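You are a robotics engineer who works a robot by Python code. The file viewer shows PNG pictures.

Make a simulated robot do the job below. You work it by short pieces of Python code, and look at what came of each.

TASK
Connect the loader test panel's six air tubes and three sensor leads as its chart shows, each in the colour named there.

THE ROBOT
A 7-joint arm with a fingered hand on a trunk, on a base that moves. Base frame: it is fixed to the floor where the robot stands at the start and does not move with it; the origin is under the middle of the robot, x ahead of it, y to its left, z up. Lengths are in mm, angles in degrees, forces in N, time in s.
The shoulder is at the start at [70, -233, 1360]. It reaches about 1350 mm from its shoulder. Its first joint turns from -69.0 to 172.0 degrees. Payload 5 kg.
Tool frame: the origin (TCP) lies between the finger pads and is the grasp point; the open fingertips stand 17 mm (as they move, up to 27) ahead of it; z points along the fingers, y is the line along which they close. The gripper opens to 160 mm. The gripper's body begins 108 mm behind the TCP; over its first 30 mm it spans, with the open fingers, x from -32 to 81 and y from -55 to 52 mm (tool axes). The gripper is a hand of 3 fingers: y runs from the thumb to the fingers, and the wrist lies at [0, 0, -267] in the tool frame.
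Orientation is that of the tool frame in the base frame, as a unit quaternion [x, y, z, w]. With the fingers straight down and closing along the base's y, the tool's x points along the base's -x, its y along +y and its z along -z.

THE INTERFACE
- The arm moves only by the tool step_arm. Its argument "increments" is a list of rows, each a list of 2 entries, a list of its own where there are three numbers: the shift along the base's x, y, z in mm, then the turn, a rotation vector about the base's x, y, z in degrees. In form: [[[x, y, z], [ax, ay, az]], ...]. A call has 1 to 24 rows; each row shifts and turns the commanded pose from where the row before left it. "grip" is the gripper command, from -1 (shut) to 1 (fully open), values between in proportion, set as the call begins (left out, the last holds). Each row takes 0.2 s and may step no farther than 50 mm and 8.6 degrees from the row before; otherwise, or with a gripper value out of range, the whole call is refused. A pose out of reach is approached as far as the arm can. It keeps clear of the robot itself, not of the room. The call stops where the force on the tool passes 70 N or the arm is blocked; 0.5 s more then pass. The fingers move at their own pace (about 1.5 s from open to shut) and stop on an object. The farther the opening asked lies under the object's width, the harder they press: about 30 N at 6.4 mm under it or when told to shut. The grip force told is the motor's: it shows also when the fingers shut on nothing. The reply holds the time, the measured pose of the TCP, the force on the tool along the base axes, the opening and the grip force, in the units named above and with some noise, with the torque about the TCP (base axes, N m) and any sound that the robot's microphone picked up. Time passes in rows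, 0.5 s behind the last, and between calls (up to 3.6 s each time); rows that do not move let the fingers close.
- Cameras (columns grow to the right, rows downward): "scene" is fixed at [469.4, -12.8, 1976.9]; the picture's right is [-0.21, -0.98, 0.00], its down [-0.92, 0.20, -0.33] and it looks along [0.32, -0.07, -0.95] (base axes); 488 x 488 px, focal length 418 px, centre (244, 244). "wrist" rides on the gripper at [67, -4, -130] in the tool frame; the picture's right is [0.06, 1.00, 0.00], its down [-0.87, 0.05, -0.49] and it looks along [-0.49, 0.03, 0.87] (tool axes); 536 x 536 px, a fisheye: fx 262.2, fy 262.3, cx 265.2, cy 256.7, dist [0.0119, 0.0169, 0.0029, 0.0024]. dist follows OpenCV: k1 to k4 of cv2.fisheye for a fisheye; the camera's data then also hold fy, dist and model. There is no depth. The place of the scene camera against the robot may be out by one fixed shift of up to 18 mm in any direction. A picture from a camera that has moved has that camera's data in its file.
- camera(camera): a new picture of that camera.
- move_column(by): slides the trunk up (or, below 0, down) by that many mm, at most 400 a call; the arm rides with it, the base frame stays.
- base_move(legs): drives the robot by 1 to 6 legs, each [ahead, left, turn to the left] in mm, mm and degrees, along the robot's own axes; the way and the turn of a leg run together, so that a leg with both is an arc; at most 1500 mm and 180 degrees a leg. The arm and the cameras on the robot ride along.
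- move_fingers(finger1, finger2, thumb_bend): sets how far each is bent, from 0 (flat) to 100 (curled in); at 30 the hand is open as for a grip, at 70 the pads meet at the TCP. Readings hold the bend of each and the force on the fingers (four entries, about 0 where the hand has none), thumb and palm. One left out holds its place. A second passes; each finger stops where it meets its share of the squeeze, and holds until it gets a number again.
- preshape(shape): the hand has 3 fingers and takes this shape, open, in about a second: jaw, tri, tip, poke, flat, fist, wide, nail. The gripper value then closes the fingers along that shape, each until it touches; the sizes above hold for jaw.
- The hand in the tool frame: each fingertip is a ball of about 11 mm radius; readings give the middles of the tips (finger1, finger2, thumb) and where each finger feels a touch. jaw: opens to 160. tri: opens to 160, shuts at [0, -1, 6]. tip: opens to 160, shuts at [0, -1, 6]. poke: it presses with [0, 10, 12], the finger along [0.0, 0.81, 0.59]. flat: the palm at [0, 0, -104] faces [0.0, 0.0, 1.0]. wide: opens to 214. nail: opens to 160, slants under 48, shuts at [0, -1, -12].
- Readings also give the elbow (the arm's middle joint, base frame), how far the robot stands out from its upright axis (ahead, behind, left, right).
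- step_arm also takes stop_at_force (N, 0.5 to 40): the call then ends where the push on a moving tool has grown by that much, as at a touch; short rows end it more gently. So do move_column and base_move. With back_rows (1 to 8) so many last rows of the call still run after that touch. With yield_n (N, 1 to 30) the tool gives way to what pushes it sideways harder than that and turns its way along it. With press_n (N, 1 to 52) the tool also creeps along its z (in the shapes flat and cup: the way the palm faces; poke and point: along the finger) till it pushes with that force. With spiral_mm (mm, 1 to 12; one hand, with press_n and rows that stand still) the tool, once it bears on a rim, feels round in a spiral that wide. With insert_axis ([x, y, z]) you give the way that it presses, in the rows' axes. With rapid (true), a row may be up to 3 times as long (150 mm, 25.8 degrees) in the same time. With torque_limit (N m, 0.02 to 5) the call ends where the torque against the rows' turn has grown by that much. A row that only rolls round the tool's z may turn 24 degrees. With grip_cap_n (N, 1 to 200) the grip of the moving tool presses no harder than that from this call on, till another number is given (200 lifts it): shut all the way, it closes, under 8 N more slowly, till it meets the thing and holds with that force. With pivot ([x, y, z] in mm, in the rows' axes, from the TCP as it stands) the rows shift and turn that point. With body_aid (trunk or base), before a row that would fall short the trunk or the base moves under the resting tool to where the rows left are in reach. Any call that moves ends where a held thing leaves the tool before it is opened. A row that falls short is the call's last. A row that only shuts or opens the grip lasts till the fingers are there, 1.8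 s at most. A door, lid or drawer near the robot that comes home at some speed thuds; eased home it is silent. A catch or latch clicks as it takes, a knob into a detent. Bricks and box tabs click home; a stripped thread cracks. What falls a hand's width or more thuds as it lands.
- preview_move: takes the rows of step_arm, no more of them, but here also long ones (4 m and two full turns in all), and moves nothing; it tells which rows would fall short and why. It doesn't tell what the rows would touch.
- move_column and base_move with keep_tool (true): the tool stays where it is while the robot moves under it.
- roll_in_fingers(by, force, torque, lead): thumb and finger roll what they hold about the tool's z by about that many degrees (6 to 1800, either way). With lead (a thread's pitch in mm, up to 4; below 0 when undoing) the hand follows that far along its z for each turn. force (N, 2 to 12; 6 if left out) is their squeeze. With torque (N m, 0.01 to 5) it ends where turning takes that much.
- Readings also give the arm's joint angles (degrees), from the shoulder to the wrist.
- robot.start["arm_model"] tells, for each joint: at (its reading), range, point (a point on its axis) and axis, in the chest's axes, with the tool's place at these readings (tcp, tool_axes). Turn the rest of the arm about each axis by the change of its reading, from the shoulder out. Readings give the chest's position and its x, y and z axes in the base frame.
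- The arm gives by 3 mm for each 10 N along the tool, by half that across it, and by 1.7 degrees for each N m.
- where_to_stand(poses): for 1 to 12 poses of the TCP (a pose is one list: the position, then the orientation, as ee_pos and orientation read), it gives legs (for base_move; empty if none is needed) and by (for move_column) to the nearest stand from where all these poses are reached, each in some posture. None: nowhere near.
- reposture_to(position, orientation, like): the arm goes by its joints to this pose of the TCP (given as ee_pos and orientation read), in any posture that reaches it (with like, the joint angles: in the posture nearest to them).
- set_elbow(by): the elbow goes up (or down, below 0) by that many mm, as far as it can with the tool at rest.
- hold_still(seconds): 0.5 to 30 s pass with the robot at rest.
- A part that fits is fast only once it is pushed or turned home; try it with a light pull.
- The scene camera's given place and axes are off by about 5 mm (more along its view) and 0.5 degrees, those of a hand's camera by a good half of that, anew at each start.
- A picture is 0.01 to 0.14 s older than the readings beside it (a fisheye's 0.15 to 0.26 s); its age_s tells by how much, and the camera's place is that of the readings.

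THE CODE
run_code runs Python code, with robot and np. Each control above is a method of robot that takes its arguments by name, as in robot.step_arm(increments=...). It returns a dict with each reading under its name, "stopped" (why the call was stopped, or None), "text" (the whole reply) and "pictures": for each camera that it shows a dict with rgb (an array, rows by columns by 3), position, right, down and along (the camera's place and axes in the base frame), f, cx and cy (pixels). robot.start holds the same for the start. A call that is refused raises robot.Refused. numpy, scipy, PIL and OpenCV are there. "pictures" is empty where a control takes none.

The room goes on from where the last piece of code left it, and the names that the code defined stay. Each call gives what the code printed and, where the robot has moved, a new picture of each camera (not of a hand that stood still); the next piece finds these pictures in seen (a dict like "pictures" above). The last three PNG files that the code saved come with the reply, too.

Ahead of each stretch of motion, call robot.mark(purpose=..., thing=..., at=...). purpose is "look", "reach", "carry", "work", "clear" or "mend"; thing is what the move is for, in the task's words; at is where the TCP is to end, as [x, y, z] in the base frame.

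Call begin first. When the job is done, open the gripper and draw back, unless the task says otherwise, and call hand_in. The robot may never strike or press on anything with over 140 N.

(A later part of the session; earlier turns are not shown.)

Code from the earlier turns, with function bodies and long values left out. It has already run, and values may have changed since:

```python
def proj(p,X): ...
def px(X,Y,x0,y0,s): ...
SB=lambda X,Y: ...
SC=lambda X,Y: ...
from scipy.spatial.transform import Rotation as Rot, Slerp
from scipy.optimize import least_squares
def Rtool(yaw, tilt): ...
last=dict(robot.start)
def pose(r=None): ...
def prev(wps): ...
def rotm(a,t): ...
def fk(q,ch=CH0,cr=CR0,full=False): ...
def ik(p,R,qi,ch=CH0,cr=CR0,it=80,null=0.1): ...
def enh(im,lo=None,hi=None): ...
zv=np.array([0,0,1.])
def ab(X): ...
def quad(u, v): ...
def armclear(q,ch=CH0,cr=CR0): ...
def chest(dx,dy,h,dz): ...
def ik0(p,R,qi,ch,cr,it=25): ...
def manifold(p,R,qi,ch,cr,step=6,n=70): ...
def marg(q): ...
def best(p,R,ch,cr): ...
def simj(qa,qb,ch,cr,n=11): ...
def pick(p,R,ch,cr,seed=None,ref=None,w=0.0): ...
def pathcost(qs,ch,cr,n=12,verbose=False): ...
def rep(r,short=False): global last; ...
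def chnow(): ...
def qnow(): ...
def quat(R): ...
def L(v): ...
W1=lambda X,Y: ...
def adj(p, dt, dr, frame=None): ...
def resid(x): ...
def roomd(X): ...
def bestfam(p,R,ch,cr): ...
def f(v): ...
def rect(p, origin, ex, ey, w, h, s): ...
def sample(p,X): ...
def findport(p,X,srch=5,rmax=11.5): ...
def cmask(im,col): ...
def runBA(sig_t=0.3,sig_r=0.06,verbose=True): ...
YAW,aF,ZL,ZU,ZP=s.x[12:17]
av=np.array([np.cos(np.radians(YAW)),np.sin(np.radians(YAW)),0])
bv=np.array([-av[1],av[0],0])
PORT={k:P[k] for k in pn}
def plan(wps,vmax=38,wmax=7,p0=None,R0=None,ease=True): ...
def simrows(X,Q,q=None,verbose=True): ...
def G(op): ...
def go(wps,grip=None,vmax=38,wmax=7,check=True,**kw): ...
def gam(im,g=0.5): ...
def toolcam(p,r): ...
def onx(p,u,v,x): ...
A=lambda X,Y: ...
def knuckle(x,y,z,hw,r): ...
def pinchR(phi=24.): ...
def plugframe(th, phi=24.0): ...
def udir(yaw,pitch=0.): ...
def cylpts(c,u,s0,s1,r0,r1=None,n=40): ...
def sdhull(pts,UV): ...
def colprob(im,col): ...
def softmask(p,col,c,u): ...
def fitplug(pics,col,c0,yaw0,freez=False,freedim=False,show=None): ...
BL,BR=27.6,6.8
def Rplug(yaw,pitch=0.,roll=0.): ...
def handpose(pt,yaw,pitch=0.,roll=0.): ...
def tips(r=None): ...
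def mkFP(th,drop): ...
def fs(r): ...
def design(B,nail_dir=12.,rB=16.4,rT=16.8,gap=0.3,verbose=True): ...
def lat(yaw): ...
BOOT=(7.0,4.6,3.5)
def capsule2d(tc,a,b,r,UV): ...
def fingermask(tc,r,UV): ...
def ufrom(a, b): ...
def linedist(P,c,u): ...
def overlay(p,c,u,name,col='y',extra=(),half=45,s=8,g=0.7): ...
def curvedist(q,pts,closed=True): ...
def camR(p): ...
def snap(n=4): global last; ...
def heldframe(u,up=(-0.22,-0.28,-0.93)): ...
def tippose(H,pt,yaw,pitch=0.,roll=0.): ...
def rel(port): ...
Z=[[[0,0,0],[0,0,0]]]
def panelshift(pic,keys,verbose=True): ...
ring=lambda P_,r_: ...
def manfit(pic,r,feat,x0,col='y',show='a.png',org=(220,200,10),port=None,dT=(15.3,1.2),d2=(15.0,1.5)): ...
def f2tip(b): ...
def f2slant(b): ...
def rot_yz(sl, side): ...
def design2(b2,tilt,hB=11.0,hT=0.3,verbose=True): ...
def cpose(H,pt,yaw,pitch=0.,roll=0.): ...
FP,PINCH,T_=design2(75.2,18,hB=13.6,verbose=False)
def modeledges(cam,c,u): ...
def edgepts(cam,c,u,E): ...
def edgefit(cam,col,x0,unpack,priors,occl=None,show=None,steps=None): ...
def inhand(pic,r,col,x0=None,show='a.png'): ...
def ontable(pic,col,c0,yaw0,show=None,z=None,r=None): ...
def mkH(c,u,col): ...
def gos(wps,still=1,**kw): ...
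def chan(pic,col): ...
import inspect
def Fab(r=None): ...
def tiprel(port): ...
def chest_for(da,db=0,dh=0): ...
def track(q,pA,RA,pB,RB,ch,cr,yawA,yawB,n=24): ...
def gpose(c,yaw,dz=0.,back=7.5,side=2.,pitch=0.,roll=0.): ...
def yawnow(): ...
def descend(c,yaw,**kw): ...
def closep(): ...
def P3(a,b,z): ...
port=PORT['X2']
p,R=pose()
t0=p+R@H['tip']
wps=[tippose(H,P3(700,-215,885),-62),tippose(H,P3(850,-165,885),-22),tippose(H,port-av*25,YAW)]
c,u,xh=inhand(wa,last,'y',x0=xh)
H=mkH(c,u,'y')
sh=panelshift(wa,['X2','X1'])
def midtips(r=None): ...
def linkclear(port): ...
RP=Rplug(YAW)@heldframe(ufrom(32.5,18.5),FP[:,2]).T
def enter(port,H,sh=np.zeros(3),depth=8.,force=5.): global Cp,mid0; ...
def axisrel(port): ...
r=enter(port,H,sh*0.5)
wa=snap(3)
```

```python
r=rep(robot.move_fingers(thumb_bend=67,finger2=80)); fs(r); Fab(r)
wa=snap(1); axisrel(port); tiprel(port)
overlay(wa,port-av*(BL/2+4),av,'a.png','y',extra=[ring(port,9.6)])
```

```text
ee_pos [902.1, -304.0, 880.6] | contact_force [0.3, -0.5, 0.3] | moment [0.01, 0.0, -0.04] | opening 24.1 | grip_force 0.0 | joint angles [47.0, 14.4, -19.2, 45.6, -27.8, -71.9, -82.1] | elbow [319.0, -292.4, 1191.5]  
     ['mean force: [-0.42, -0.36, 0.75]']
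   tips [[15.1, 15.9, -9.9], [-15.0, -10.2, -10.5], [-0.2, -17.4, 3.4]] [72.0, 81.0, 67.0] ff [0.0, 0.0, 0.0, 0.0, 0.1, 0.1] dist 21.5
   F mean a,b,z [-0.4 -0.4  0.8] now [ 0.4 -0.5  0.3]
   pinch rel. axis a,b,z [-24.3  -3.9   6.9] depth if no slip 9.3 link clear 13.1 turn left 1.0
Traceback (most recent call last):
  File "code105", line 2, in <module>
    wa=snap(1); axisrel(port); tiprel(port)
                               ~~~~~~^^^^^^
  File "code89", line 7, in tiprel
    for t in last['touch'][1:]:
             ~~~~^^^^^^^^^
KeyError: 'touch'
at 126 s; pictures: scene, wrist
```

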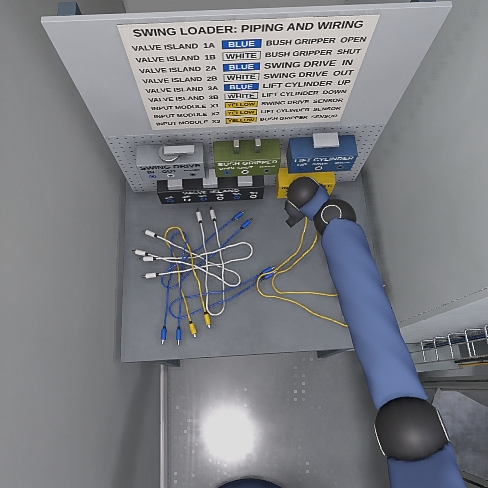

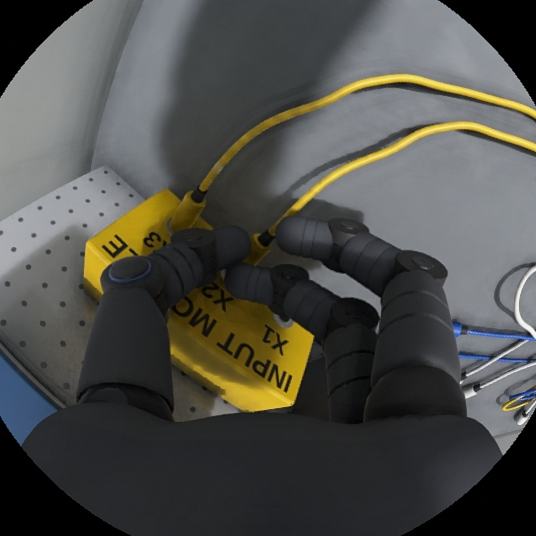

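```python
def tiprel(port):
    p,R=pose(); T3=tips(); o=''
    for nm_,t in zip(['f2','th'],T3[1:]): o+=' %s %s'%(nm_,np.array([(t-port)@av,(t-port)@bv,(t-port)[2]]).round(1))
    for nm_,t in zip(['f1','f2','th'],last.get('touch',[])):
        if not isinstance(t,str) and t is not None:
            w_=p+R@np.array(t)-port; o+=' touch-%s %s'%(nm_,np.array([w_@av,w_@bv,w_[2]]).round(1))
    print('  ',o)
wa=snap(4); tiprel(port)
overlay(wa,port-av*(BL/2+4),av,'a.png','y',extra=[ring(port,9.6)])
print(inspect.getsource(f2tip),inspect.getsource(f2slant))
for b_ in (62,64,66,68,70,72,75,78): print(b_,f2tip(b_),f2slant(b_))
design2(75.2,18,hB=13.6); design2(75.2,12,hB=12); print(FP.T@(np.array([17.1,44.2,-9])-PINCH))
```

```text
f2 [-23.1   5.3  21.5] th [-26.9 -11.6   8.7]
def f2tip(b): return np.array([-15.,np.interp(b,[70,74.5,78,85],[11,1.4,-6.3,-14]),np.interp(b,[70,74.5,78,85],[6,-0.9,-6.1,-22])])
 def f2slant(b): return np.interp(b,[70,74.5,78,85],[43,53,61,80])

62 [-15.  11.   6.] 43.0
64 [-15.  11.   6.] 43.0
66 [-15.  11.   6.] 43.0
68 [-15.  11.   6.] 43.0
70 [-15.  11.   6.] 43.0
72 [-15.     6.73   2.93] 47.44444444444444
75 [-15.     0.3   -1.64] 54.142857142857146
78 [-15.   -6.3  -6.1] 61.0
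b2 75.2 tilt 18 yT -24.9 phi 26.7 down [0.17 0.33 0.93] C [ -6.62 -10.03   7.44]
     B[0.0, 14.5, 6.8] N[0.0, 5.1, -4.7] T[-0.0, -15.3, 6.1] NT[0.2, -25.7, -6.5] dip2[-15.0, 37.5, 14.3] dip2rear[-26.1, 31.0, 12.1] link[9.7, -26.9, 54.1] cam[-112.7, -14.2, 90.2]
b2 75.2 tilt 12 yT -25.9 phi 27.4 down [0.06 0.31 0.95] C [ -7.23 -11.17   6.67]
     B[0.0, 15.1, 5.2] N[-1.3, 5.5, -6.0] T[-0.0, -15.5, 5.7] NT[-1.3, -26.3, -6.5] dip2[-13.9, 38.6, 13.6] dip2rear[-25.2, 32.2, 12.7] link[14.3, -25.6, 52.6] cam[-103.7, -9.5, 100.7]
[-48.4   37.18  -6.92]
at 126 s; pictures: a.png
```

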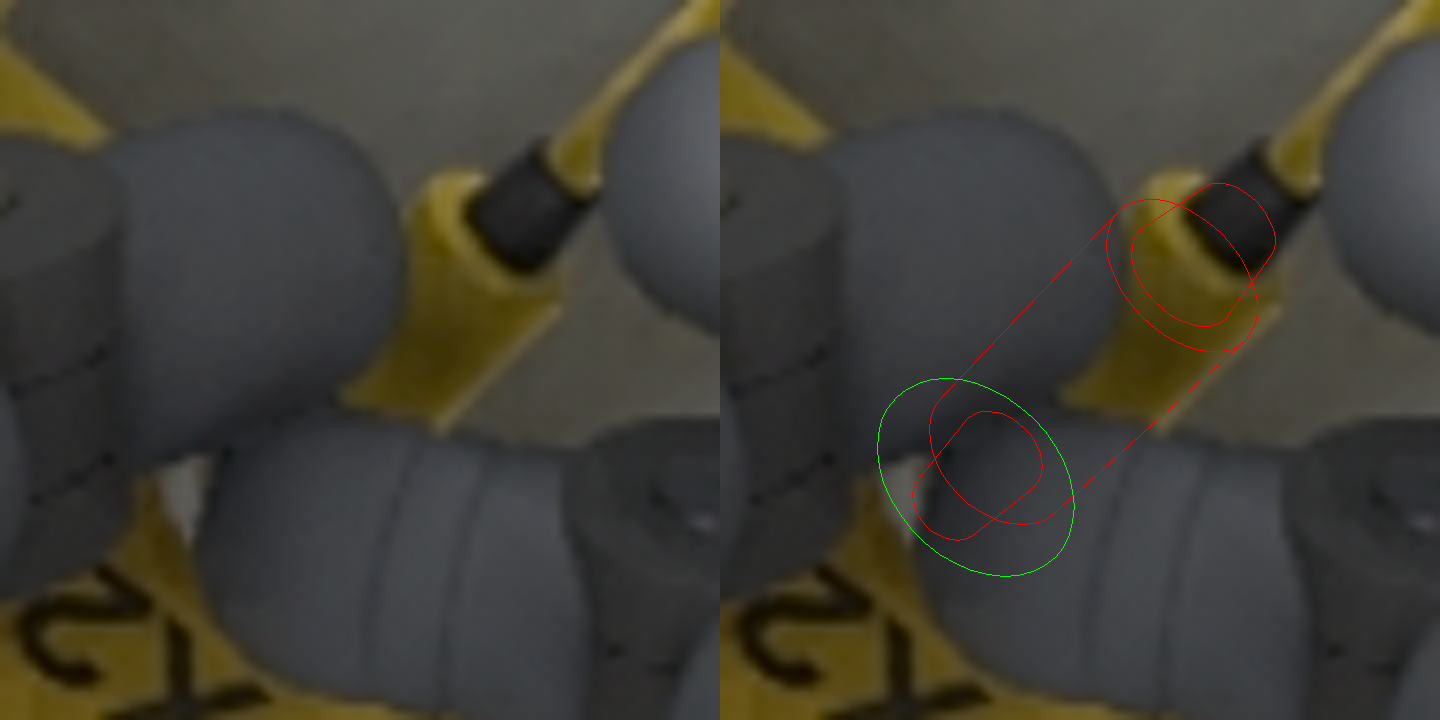

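```python
CD=np.array([-7.4,-0.4,5.0])   # plug axis in the tool frame for the deep pinch
def deeppose(port,a_=-25.0,db=0.,dz=-1.0): return port+av*a_+bv*db+zv*dz-RP@CD,RP
robot.mark(purpose='mend',thing='second yellow sensor lead plug in INPUT MODULE X2',at=L(deeppose(port)[0]))
p,R=pose()
r=rep(robot.step_arm(increments=[[L(zv*5+bv*1.5),[0,0,0]]]*2))
r=rep(robot.move_fingers(thumb_bend=64,finger2=65)); fs(r)
wa=snap(1)
pd,Rd=deeppose(port,db=0.5); p,R=pose()
r=gos([(pd+(p-pd)*np.array([0.1,0.1,0.55]),Rd),(pd,Rd)],still=1,vmax=6,wmax=2,stop_at_force=4); fs(r)
wa=snap(3); tiprel(port)
overlay(wa,port-av*(BL/2+4),av,'a.png','y',extra=[ring(port,9.6)])
```

```text
ee_pos [902.9, -301.1, 890.3] | contact_force [0.1, 0.5, 0.9] | moment [0.0, -0.02, 0.01] | opening 22.8 | grip_force 0.0 | joint angles [47.0, 14.3, -18.6, 46.6, -28.5, -73.0, -81.7] | elbow [316.5, -290.1, 1193.8]  
     ["joints allow a turn about the tool's z of: [360.0, -190.0]"]
ee_pos [902.9, -301.3, 890.0] | contact_force [-0.5, -0.6, -0.5] | moment [0.0, 0.01, -0.01] | opening 22.7 | grip_force 0.0 | joint angles [47.0, 14.3, -18.6, 46.6, -28.5, -73.0, -81.7] | elbow [316.5, -290.1, 1193.8]  
     ['mean force: [-0.08, -0.02, 0.05]']
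   tips [[15.1, 15.9, -9.9], [-15.1, 19.8, 6.4], [0.4, -16.6, 0.3]] [72.0, 65.0, 64.0] ff [0.0, 0.0, 0.1, 0.0, 0.0, 0.0] dist 40.0
sim end q [ 48.  15. -20.  43. -27. -69. -83.] min margin 37 min clear 50 rows 5
ee_pos [905.2, -310.8, 877.5] | contact_force [-0.2, -0.8, -0.4] | moment [0.0, 0.03, 0.04] | opening 30.6 | grip_force 0.0 | joint angles [47.1, 14.8, -19.4, 45.0, -27.3, -70.5, -81.7] | elbow [316.7, -294.6, 1192.1]  
     ["joints allow a turn about the tool's z of: [360.0, -190.0]"]
   tips [[15.1, 15.9, -9.9], [-15.1, 19.8, 6.4], [-0.2, -23.7, 5.0]] [72.0, 65.0, 64.0] ff [0.0, 0.0, 0.1, 0.1, 0.1, 0.0] dist 46.0
    f2 [-28.6  20.3  -7.8] th [-18.9 -22.7   5.4]
at 130 s; pictures: scene, wrist, a.png
```

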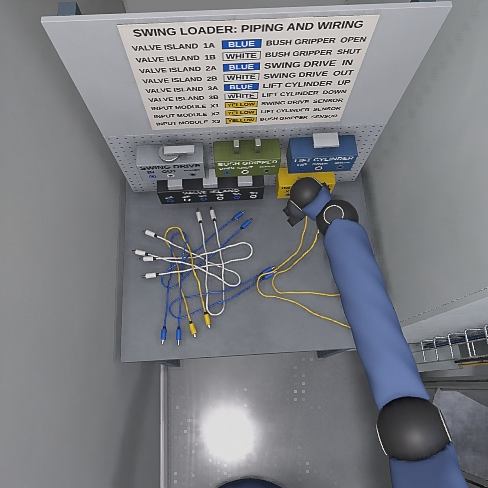

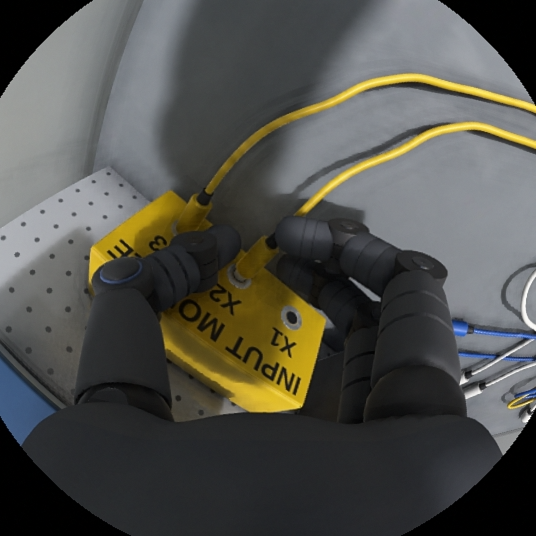

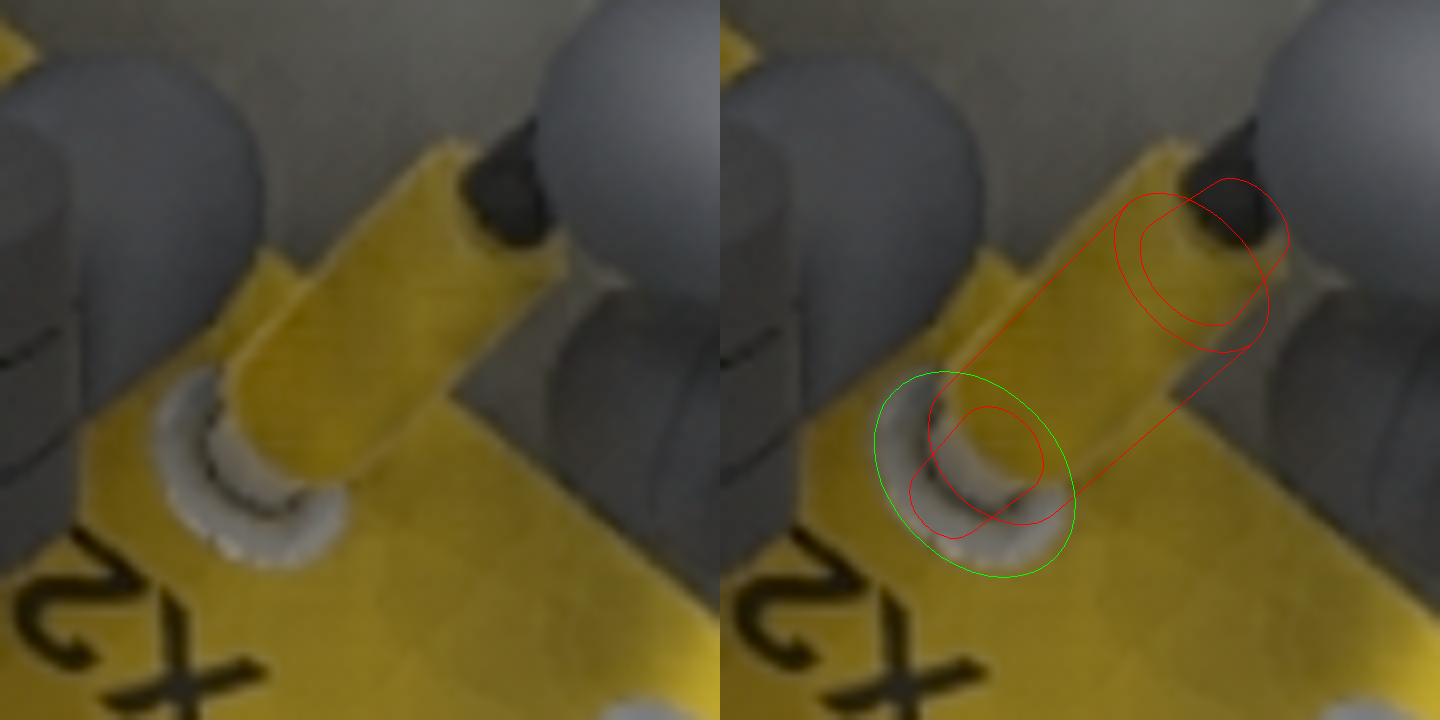

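```python
r=rep(robot.move_fingers(thumb_bend=71,finger2=73)); fs(r); Fab(r)
wa=snap(1); tiprel(port)
overlay(wa,port-av*(BL/2+6),av,'a.png','y',extra=[ring(port,9.6)])
```

```text
ee_pos [906.0, -309.8, 876.9] | contact_force [2.5, -0.6, 2.5] | moment [0.04, -0.07, -0.03] | opening 18.8 | grip_force 16.9 | joint angles [47.1, 14.8, -19.4, 45.1, -27.3, -70.4, -81.7] | elbow [316.7, -294.6, 1192.1]  
     ['mean force: [0.13, 0.19, 0.76]', 'touch: [-, [-11.1, 7.6, 8.3], [-3.8, -4.1, 8.0]]']
   tips [[15.1, 15.9, -9.9], [-15.2, 13.4, 5.5], [-0.6, -10.5, 3.1]] [72.0, 69.0, 70.0] ff [0.1, 17.4, 0.0, 0.0, 17.7, 0.0] dist 28.1
   F mean a,b,z [0.1 0.2 0.8] now [ 2.6 -0.2  2.5]
    f2 [-26.   16.7  -4.3] th [-26.3 -10.4   3.4] touch-f2 [-25.4   9.2  -5.7] touch-th [-25.4  -4.3  -2.8]
at 131 s; pictures: scene, wrist, a.png
```

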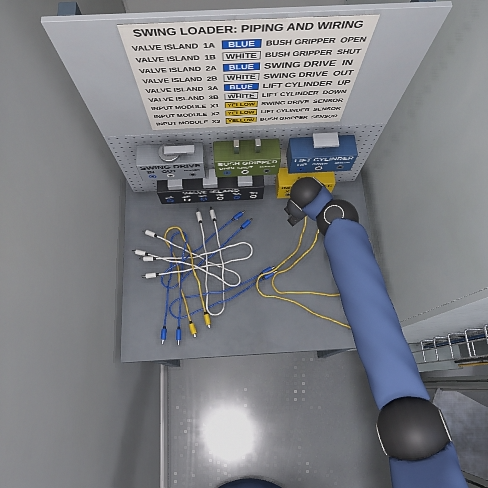

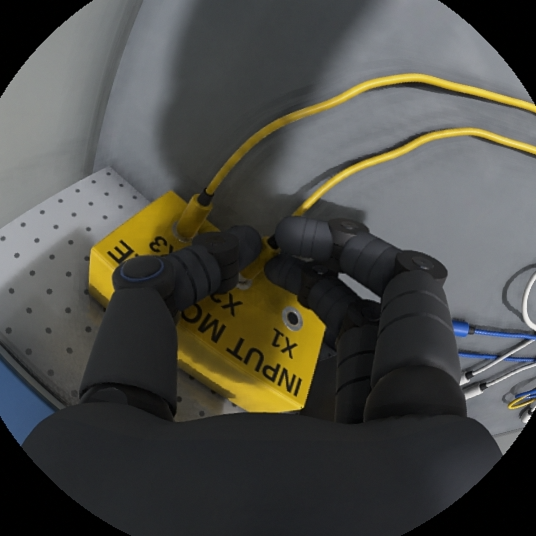

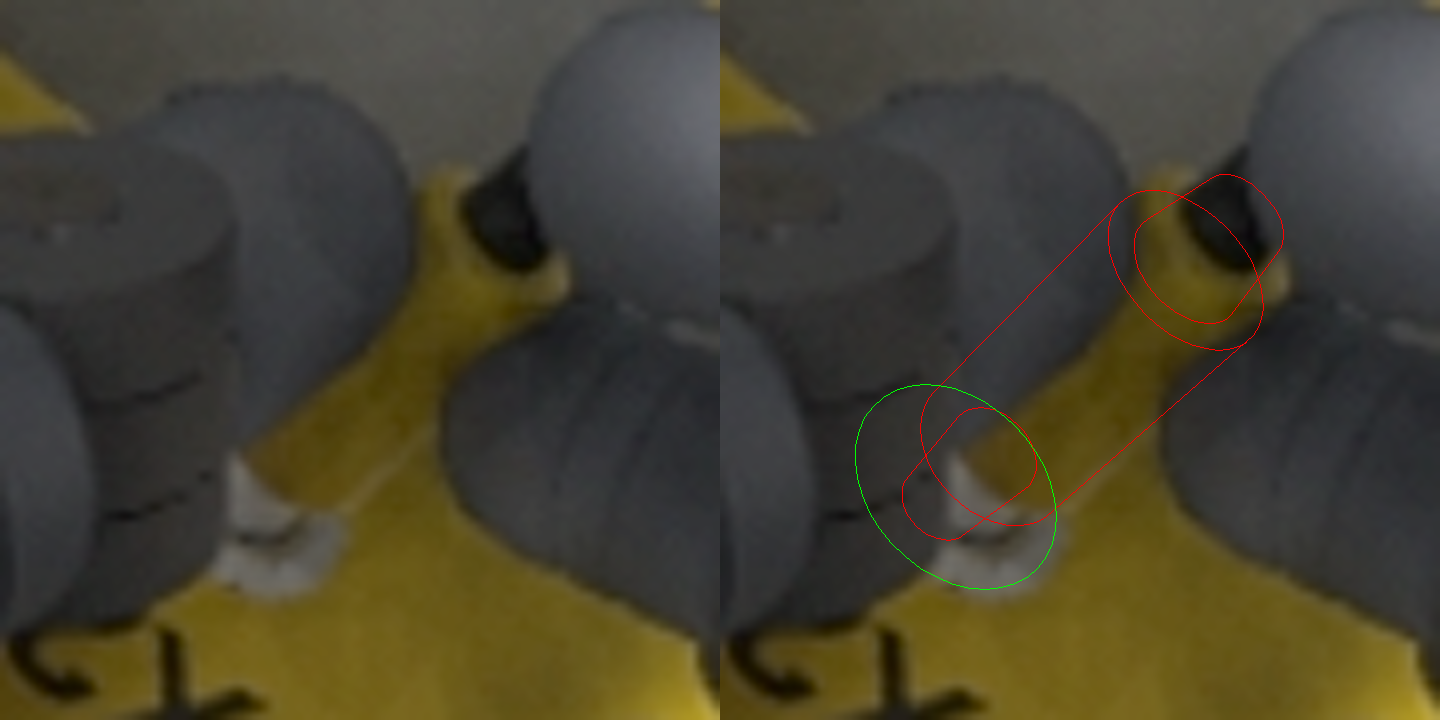

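```python
robot.mark(purpose='work',thing='second yellow sensor lead plug into INPUT MODULE X2',at=L(pose()[0]+av*7+zv*4))
r=rep(robot.step_arm(increments=[[L(zv*1.2-bv*0.6+av*1.2),[0,0,0]]]*3)); fs(r); Fab(r)
wa=snap(1); tiprel(port)
overlay(wa,port-av*(BL/2+4),av,'b.png','y',extra=[ring(port,9.6)])
r=rep(robot.step_arm(increments=[[L(-bv*0.6),[0,0,0]]]*3+Z*4,press_n=20,insert_axis=L(av))); fs(r); Fab(r)
wa=snap(2); tiprel(port); print(linkclear(port))
overlay(wa,port-av*(BL/2),av,'a.png','y',extra=[ring(port,9.6)])
```

```text
ee_pos [905.1, -310.8, 878.6] | contact_force [-5.7, -1.1, -1.6] | moment [0.02, 0.08, -0.04] | opening 11.5 | grip_force 15.7 | joint angles [47.4, 14.7, -19.3, 44.5, -27.5, -70.6, -81.8] | elbow [320.2, -294.0, 1194.4]  
     ['touch: [-, [-10.3, 9.7, 14.2], [-5.7, -3.0, 14.4]]', "joints allow a turn about the tool's z of: [360.0, -190.0]"]
   tips [[15.1, 15.9, -9.9], [-15.2, 13.4, 5.5], [0.2, -2.3, 0.7]] [72.0, 69.0, 75.0] ff [0.1, 15.1, 0.1, 0.0, 15.6, 0.0] dist 22.5
   F mean a,b,z [-5.5 -1.9 -1.6] now [-5.5 -1.9 -1.6]
    f2 [-24.9  14.   -3.3] th [-30.9  -6.5   3.8] touch-f2 [-24.3   6.6 -11. ] touch-th [-21.5  -6.2  -7.8]
ee_pos [913.1, -314.1, 878.5] | contact_force [-13.3, -0.1, 1.6] | moment [0.06, 0.1, 0.08] | opening 10.8 | grip_force 17.1 | joint angles [48.9, 14.5, -19.9, 41.8, -27.1, -69.4, -82.5] | elbow [330.9, -291.4, 1206.4]  
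     ['mean force: [-12.11, 0.98, -0.04]', 'touch: [-, [-11.5, 10.5, 13.6], [-6.9, -1.3, 13.9]]', "joints allow a turn about the tool's z of: [360.0, -190.0]"]
   tips [[15.1, 15.9, -9.9], [-15.5, 14.6, 6.4], [0.3, -1.0, 0.2]] [72.0, 68.0, 75.0] ff [0.1, 17.7, 0.0, 0.1, 17.0, 0.0] dist 23.1
   F mean a,b,z [-12.1  -0.8  -0. ] now [-13.1  -2.    1.6]
    f2 [-18.   12.9  -3.8] th [-24.7  -7.5   4.6] touch-f2 [-16.9   6.   -9.8] touch-th [-14.5  -6.1  -7. ]
3.235317849981474
at 134 s; pictures: scene, wrist, b.png, a.png
```

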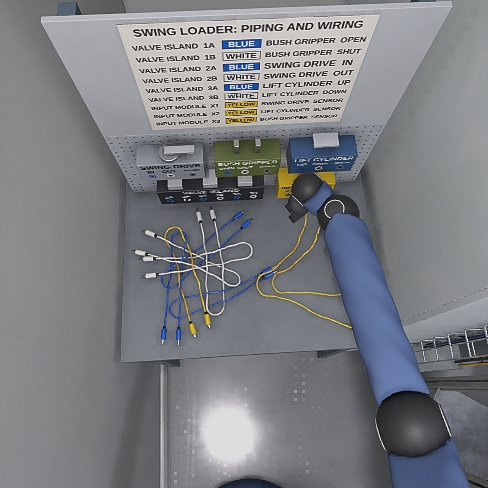

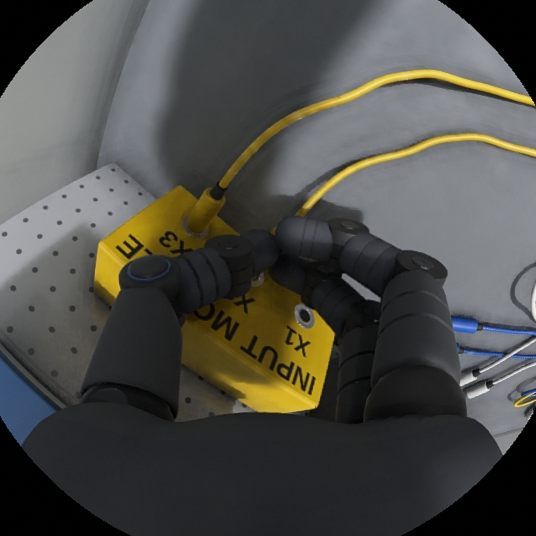

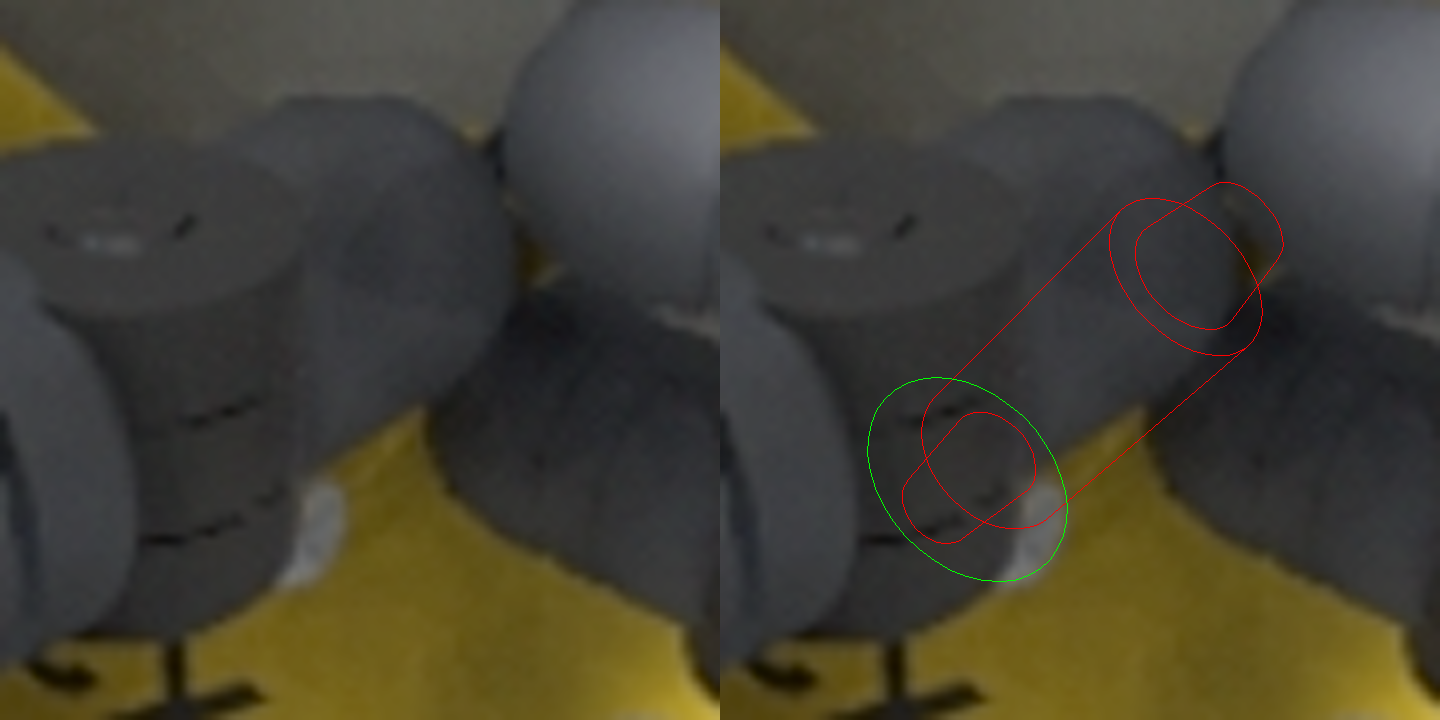

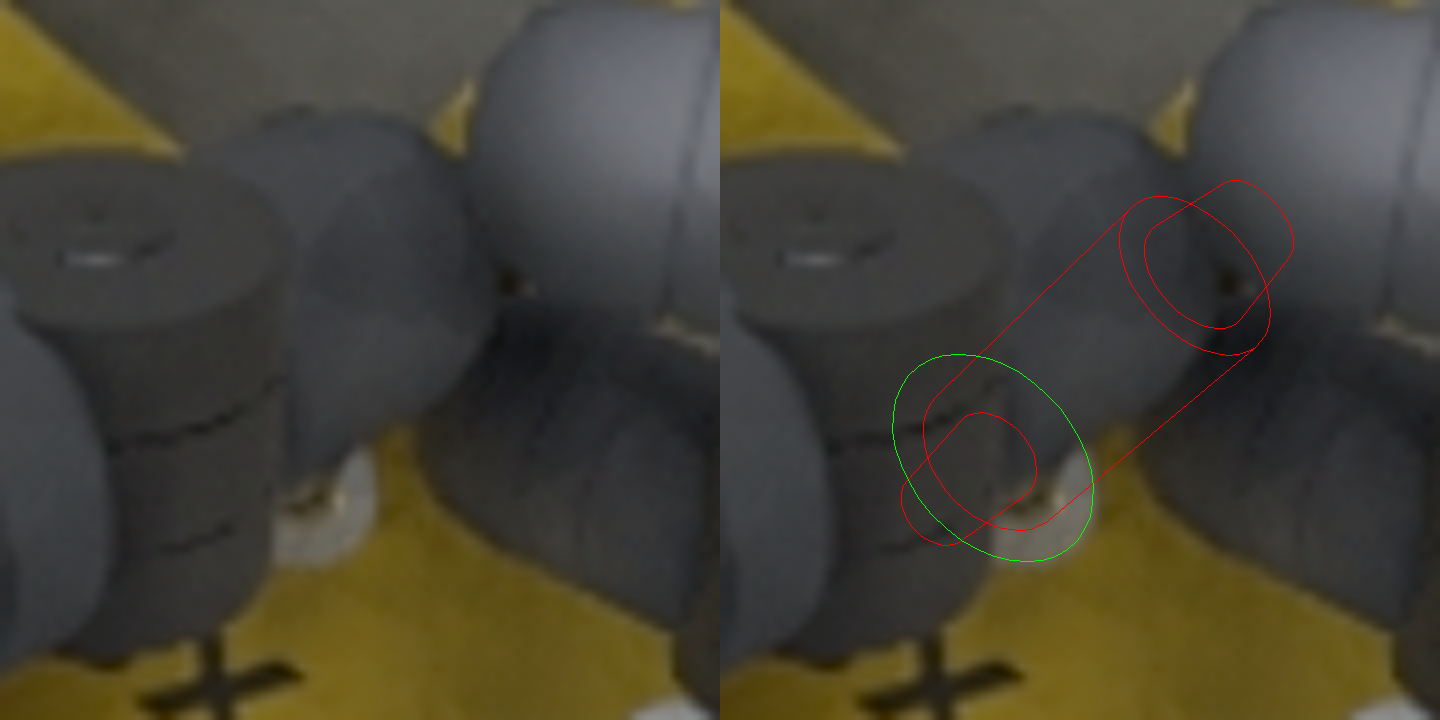

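```python
def touchmid():
    t=last['touch']; return (np.array(t[1],float)+np.array(t[2],float))/2
def plugoff(port):
    p,R=pose(); w_=p+R@touchmid()-port; o=np.array([w_@av,w_@bv,w_[2]]); print('   touch mid rel. axis',o.round(1)); return o
robot.mark(purpose='mend',thing='second yellow sensor lead plug in INPUT MODULE X2',at=L(pose()[0]+zv*8))
o=plugoff(port); p,R=pose(); piv=R@touchmid()
n_=6
rows=[[L((zv*(-o[2])-bv*o[1]*0.5)/n_),L(-bv*7/n_)]]*n_+Z*2
r=rep(robot.step_arm(increments=rows,press_n=5,insert_axis=L(av),pivot=L(piv))); fs(r); Fab(r)
wa=snap(2); tiprel(port); plugoff(port); print(linkclear(port))
overlay(wa,port-av*(BL/2+4),av,'a.png','y',extra=[ring(port,9.6)])
```

```text
touch mid rel. axis [-15.7  -0.1  -8.4]
ee_pos [914.2, -314.7, 886.9] | contact_force [-3.6, -0.2, -0.7] | moment [0.01, 0.04, -0.02] | opening 8.6 | grip_force 12.4 | joint angles [44.5, 17.1, -22.8, 51.0, -24.1, -66.7, -80.1] | elbow [297.0, -312.9, 1177.8]  
     ['mean force: [-3.19, -0.12, 0.01]', 'touch: [-, [-9.5, 13.4, 16.8], [-7.2, 1.0, 13.0]]', "joints allow a turn about the tool's z of: [360.0, -190.0]"]
   tips [[15.1, 15.9, -9.9], [-15.5, 14.6, 6.4], [0.3, 0.0, -1.2]] [72.0, 68.0, 77.0] ff [0.1, 12.5, 0.0, 0.0, 11.9, 0.1] dist 22.8
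   F mean a,b,z [-3.1 -0.6  0. ] now [-3.5 -0.7 -0.7]
    f2 [-16.5  13.    5.6] th [-25.1  -6.4  14. ] touch-f2 [-16.2   6.7  -4.6] touch-th [-13.7  -3.8   2.9]
   touch mid rel. axis [-15.    1.4  -0.9]
8.593885394259317
at 136 s; pictures: scene, wrist, a.png
```

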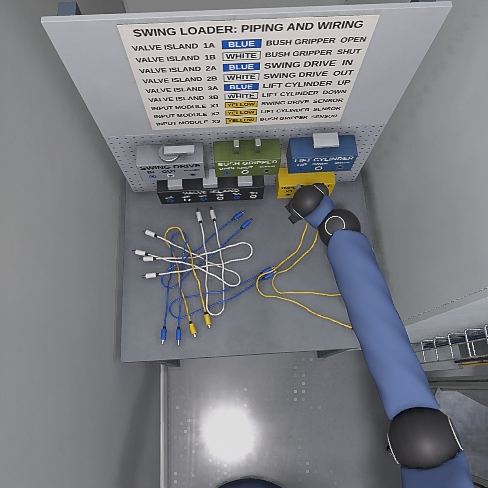

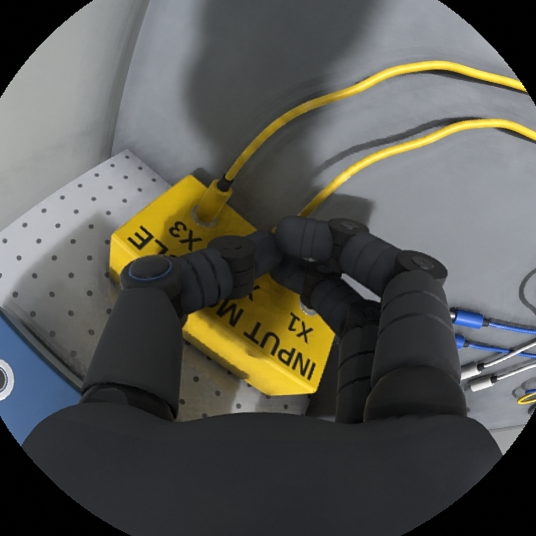

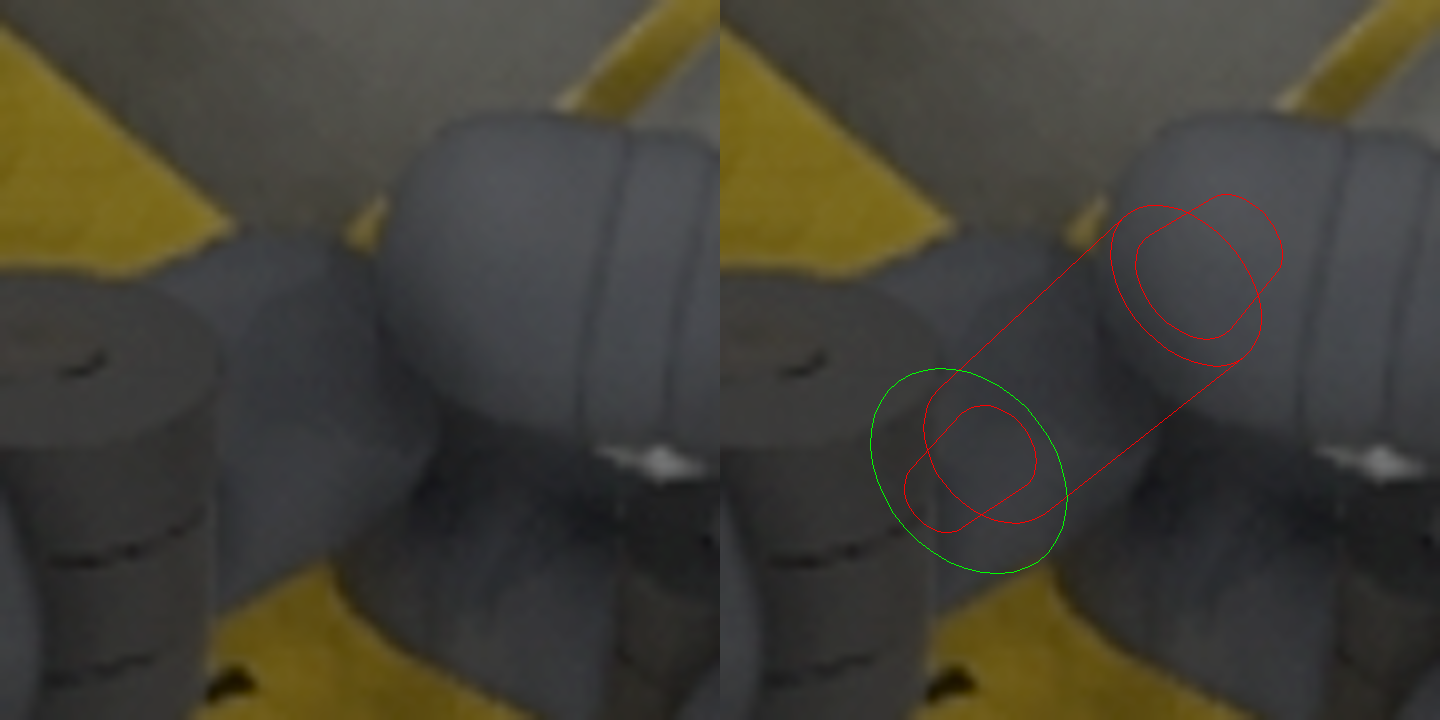

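```python
r=rep(robot.move_fingers(thumb_bend=66,finger2=65)); fs(r); Fab(r)
r=rep(robot.hold_still(seconds=0.5)); fs(r)
wa=snap(3); tiprel(port); print(linkclear(port))
overlay(wa,port-av*(BL/2+5),av,'a.png','y',extra=[ring(port,9.6)])
```

```text
ee_pos [914.2, -315.6, 887.3] | contact_force [-0.1, 0.3, 0.7] | moment [0.01, 0.01, -0.02] | opening 25.2 | grip_force 0.0 | joint angles [44.6, 17.1, -22.9, 50.7, -24.0, -66.5, -80.1] | elbow [298.1, -314.6, 1180.2]  
     ['mean force: [-1.71, 0.48, -0.16]']
   tips [[15.1, 15.9, -9.9], [-14.4, 21.0, 6.2], [-0.7, -17.9, 2.6]] [72.0, 65.0, 65.0] ff [0.1, 0.0, 0.0, 0.1, 0.0, 0.0] dist 41.4
   F mean a,b,z [-1.8  0.2 -0.2] now [-0.1  0.3  0.7]
ee_pos [914.0, -315.6, 887.3] | contact_force [-0.1, 0.7, 0.8] | moment [0.02, -0.02, -0.01] | opening 26.6 | grip_force 0.2 | joint angles [44.6, 17.1, -22.9, 50.8, -24.0, -66.5, -80.1] | elbow [298.1, -314.6, 1180.2]  
     ['mean force: [-0.37, 0.45, 0.01]', 'touch: [-, -, [-6.4, -21.9, 19.2]]']
   tips [[15.1, 15.9, -9.9], [-14.4, 21.0, 6.2], [0.8, -20.7, 5.1]] [72.0, 65.0, 66.0] ff [0.1, 0.1, 0.0, 0.0, 0.5, 0.0] dist 44.4
    f2 [-19.3  18.6   4. ] th [-12.1 -23.1  17.3] touch-th [  0.1 -22.5   7.1]
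5.242025427579115
at 138 s; pictures: scene, wrist, a.png
```

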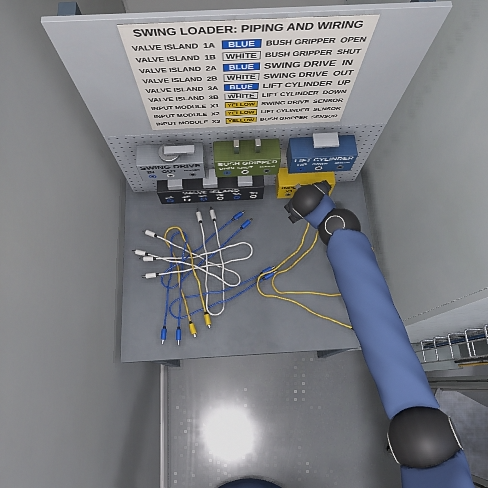

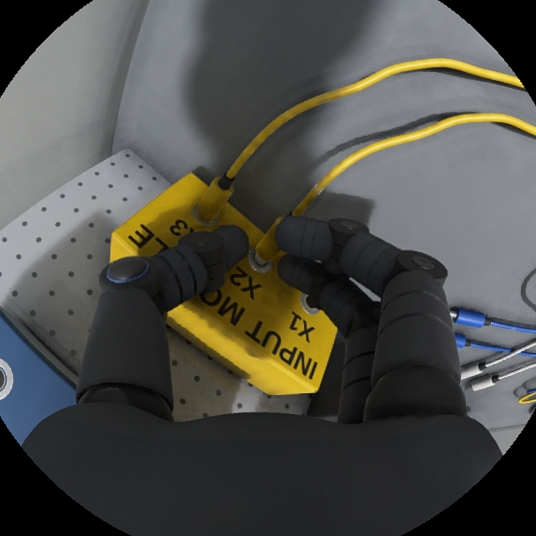

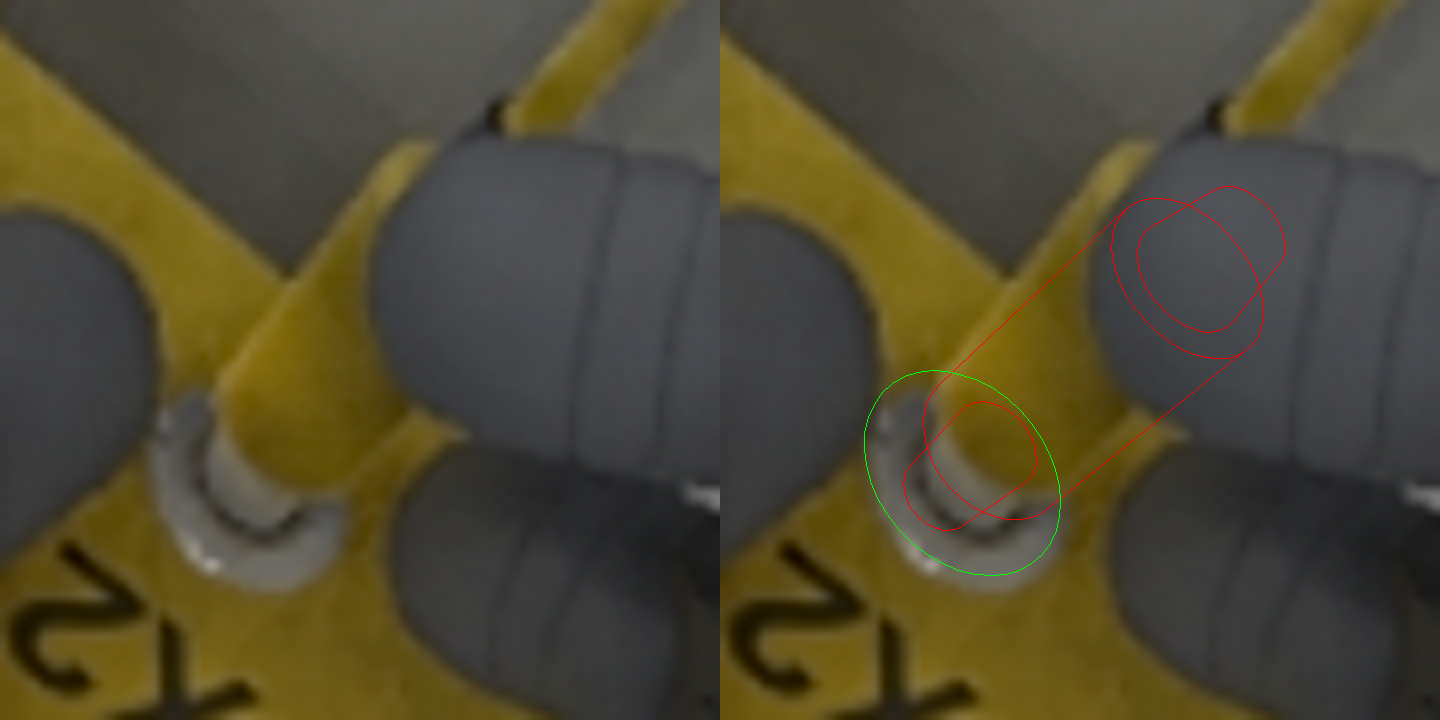

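```python
def sockfit(pic,port,cen,feat,col='y',half=45,s=8):
    uv=proj(pic,cen); x0=int(uv[0]-half); y0=int(uv[1]-half)
    Fq={k:np.array([px(a,b,x0,y0,s) for a,b in v]) for k,v in feat.items()}
    def un(x):
        P_=port+bv*x[3]+zv*x[4]; u=udir(YAW+x[1],x[2]); return P_+av*1.5-u*(x[0]+1.5+BL/2),u,P_
    def res(x):
        c,u,P_=un(x); out=[]
        for k,Q_ in Fq.items():
            if k=='sil': out.append(sdhull(proj(pic,cylpts(c,u,-BL/2,BL/2,BR,n=60)),Q_))
            elif k=='ring': out.append(sdhull(proj(pic,ring(P_,9.6)),Q_))
            elif k=='bootend': out.append(((proj(pic,c-u*(BL/2+BOOT[0]))-Q_)*0.3).ravel())
            else:
                s_,rr={'boot':(-BL/2,4.3),'back':(-BL/2,BR),'front':(BL/2,BR)}[k]
                out.append(sdhull(proj(pic,cylpts(c,u,s_,s_+.01,rr,n=60)),Q_))
        return np.r_[np.concatenate(out)/0.4,x[3]/1.5,x[4]/1.5]
    s_=least_squares(res,[6,0,8,0,0],jac=lambda x:np.array([(res(x+d)-res(x-d))/0.1 for d in np.eye(5)*0.05]).T); c,u,P_=un(s_.x)
    print('gap,yaw,pitch,db,dz',s_.x,'sd',np.sqrt(np.diag(np.linalg.inv(s_.jac.T@s_.jac))),'cost',s_.cost)
    overlay(pic,c,u,'a.png',col,extra=[ring(P_,9.6)]); return c,u,P_
feat={'sil':[(290,278),(330,222),(378,158),(240,350),(405,140),(370,455),(410,415)],'front':[(218,395),(225,440),(260,480),(300,493),(335,488)],'bootend':[(520,125)],'ring':[(153,440),(165,510),(205,565),(270,592),(320,575),(345,520),(185,395)]}
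cs,us,Ps=sockfit(wa,port,port-av*(BL/2+5),feat)
w_=cs-us*9-Ps; print(w_@av,w_@bv,w_[2])
```

```text
gap,yaw,pitch,db,dz [7.86 8.05 5.45 1.07 0.81] sd [0.84 0.34 2.77 0.12 0.19] cost 7.167328475393094
-30.197115079262176 -4.482172636155681 -3.0528788847972237
at 138 s; pictures: a.png
```

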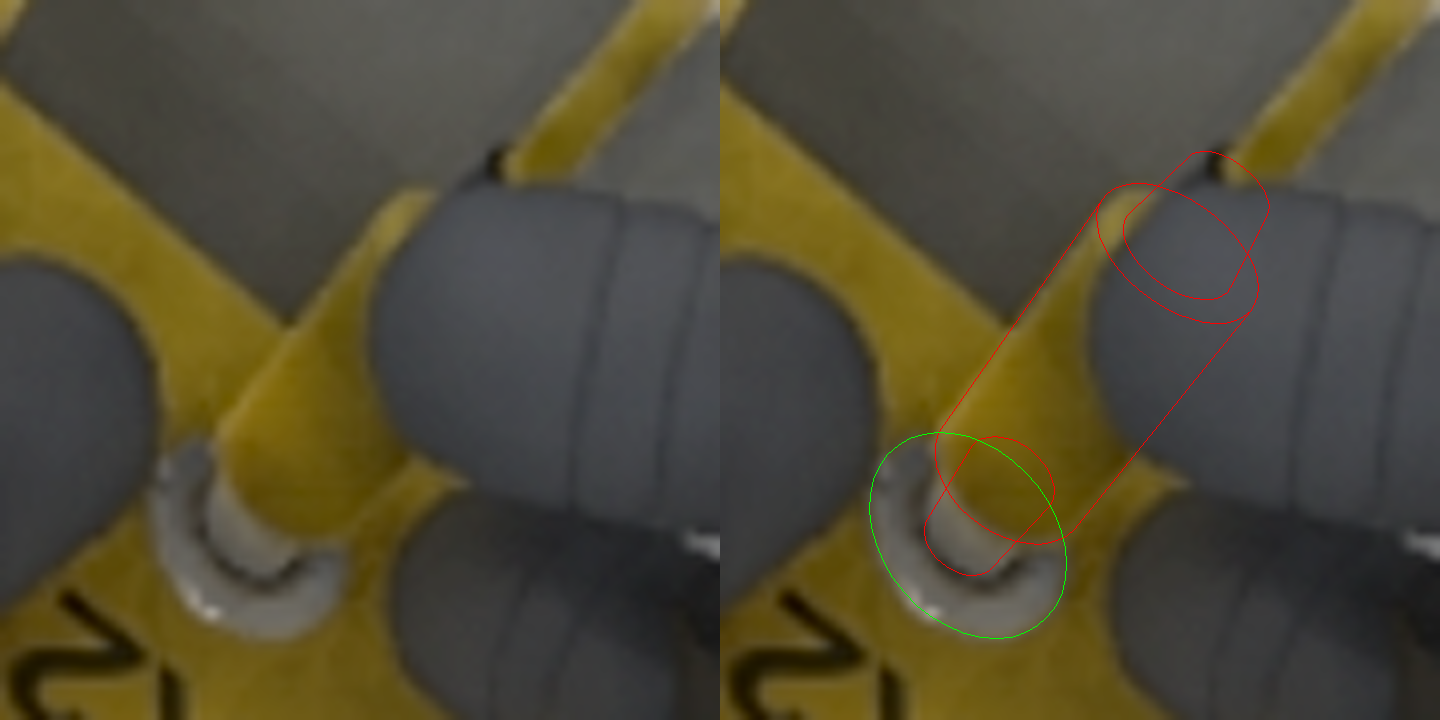

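```python
yws=YAW+5
def sockpick(side,up): return handpose(cs-us*7.5+lat(yws)*side+zv*up,yws,2.)
p,R=pose(); ph,Rh=sockpick(4,16)
r=gos([(p-av*9+zv*3,R),(ph,Rh)],still=0,vmax=8,wmax=3); 
r=rep(robot.move_fingers(thumb_bend=58.5,finger2=75)); fs(r)
wa=snap(3); tiprel(port); overlay(wa,cs,us,'b.png','y',extra=[ring(Ps,9.6)])
```

```text
sim end q [ 45.  15. -20.  50. -27. -71. -80.] min margin 38 min clear 64 rows 6
ee_pos [897.3, -300.1, 889.3] | contact_force [0.0, 0.3, -1.3] | moment [0.02, -0.02, 0.0] | opening 27.4 | grip_force 0.0 | joint angles [44.3, 15.6, -19.7, 51.6, -27.5, -71.8, -79.4] | elbow [300.7, -298.9, 1174.2]  
     ["joints allow a turn about the tool's z of: [360.0, -190.0]"]
ee_pos [897.5, -300.3, 889.6] | contact_force [0.3, -0.3, 0.2] | moment [0.03, 0.01, 0.02] | opening 41.3 | grip_force 0.1 | joint angles [44.3, 15.6, -19.7, 51.5, -27.5, -71.8, -79.4] | elbow [300.6, -300.5, 1176.2]  
     ['mean force: [-0.1, -0.01, 0.0]']
   tips [[15.1, 15.9, -9.9], [-15.5, 0.4, -0.6], [-0.1, -36.1, 5.1]] [72.0, 75.0, 58.0] ff [0.0, 0.0, 0.0, 0.0, 0.0, 0.0] dist 40.0
    f2 [-31.   15.2  19.1] th [-23.4 -23.9  23.7]
at 140 s; pictures: scene, wrist, b.png
```

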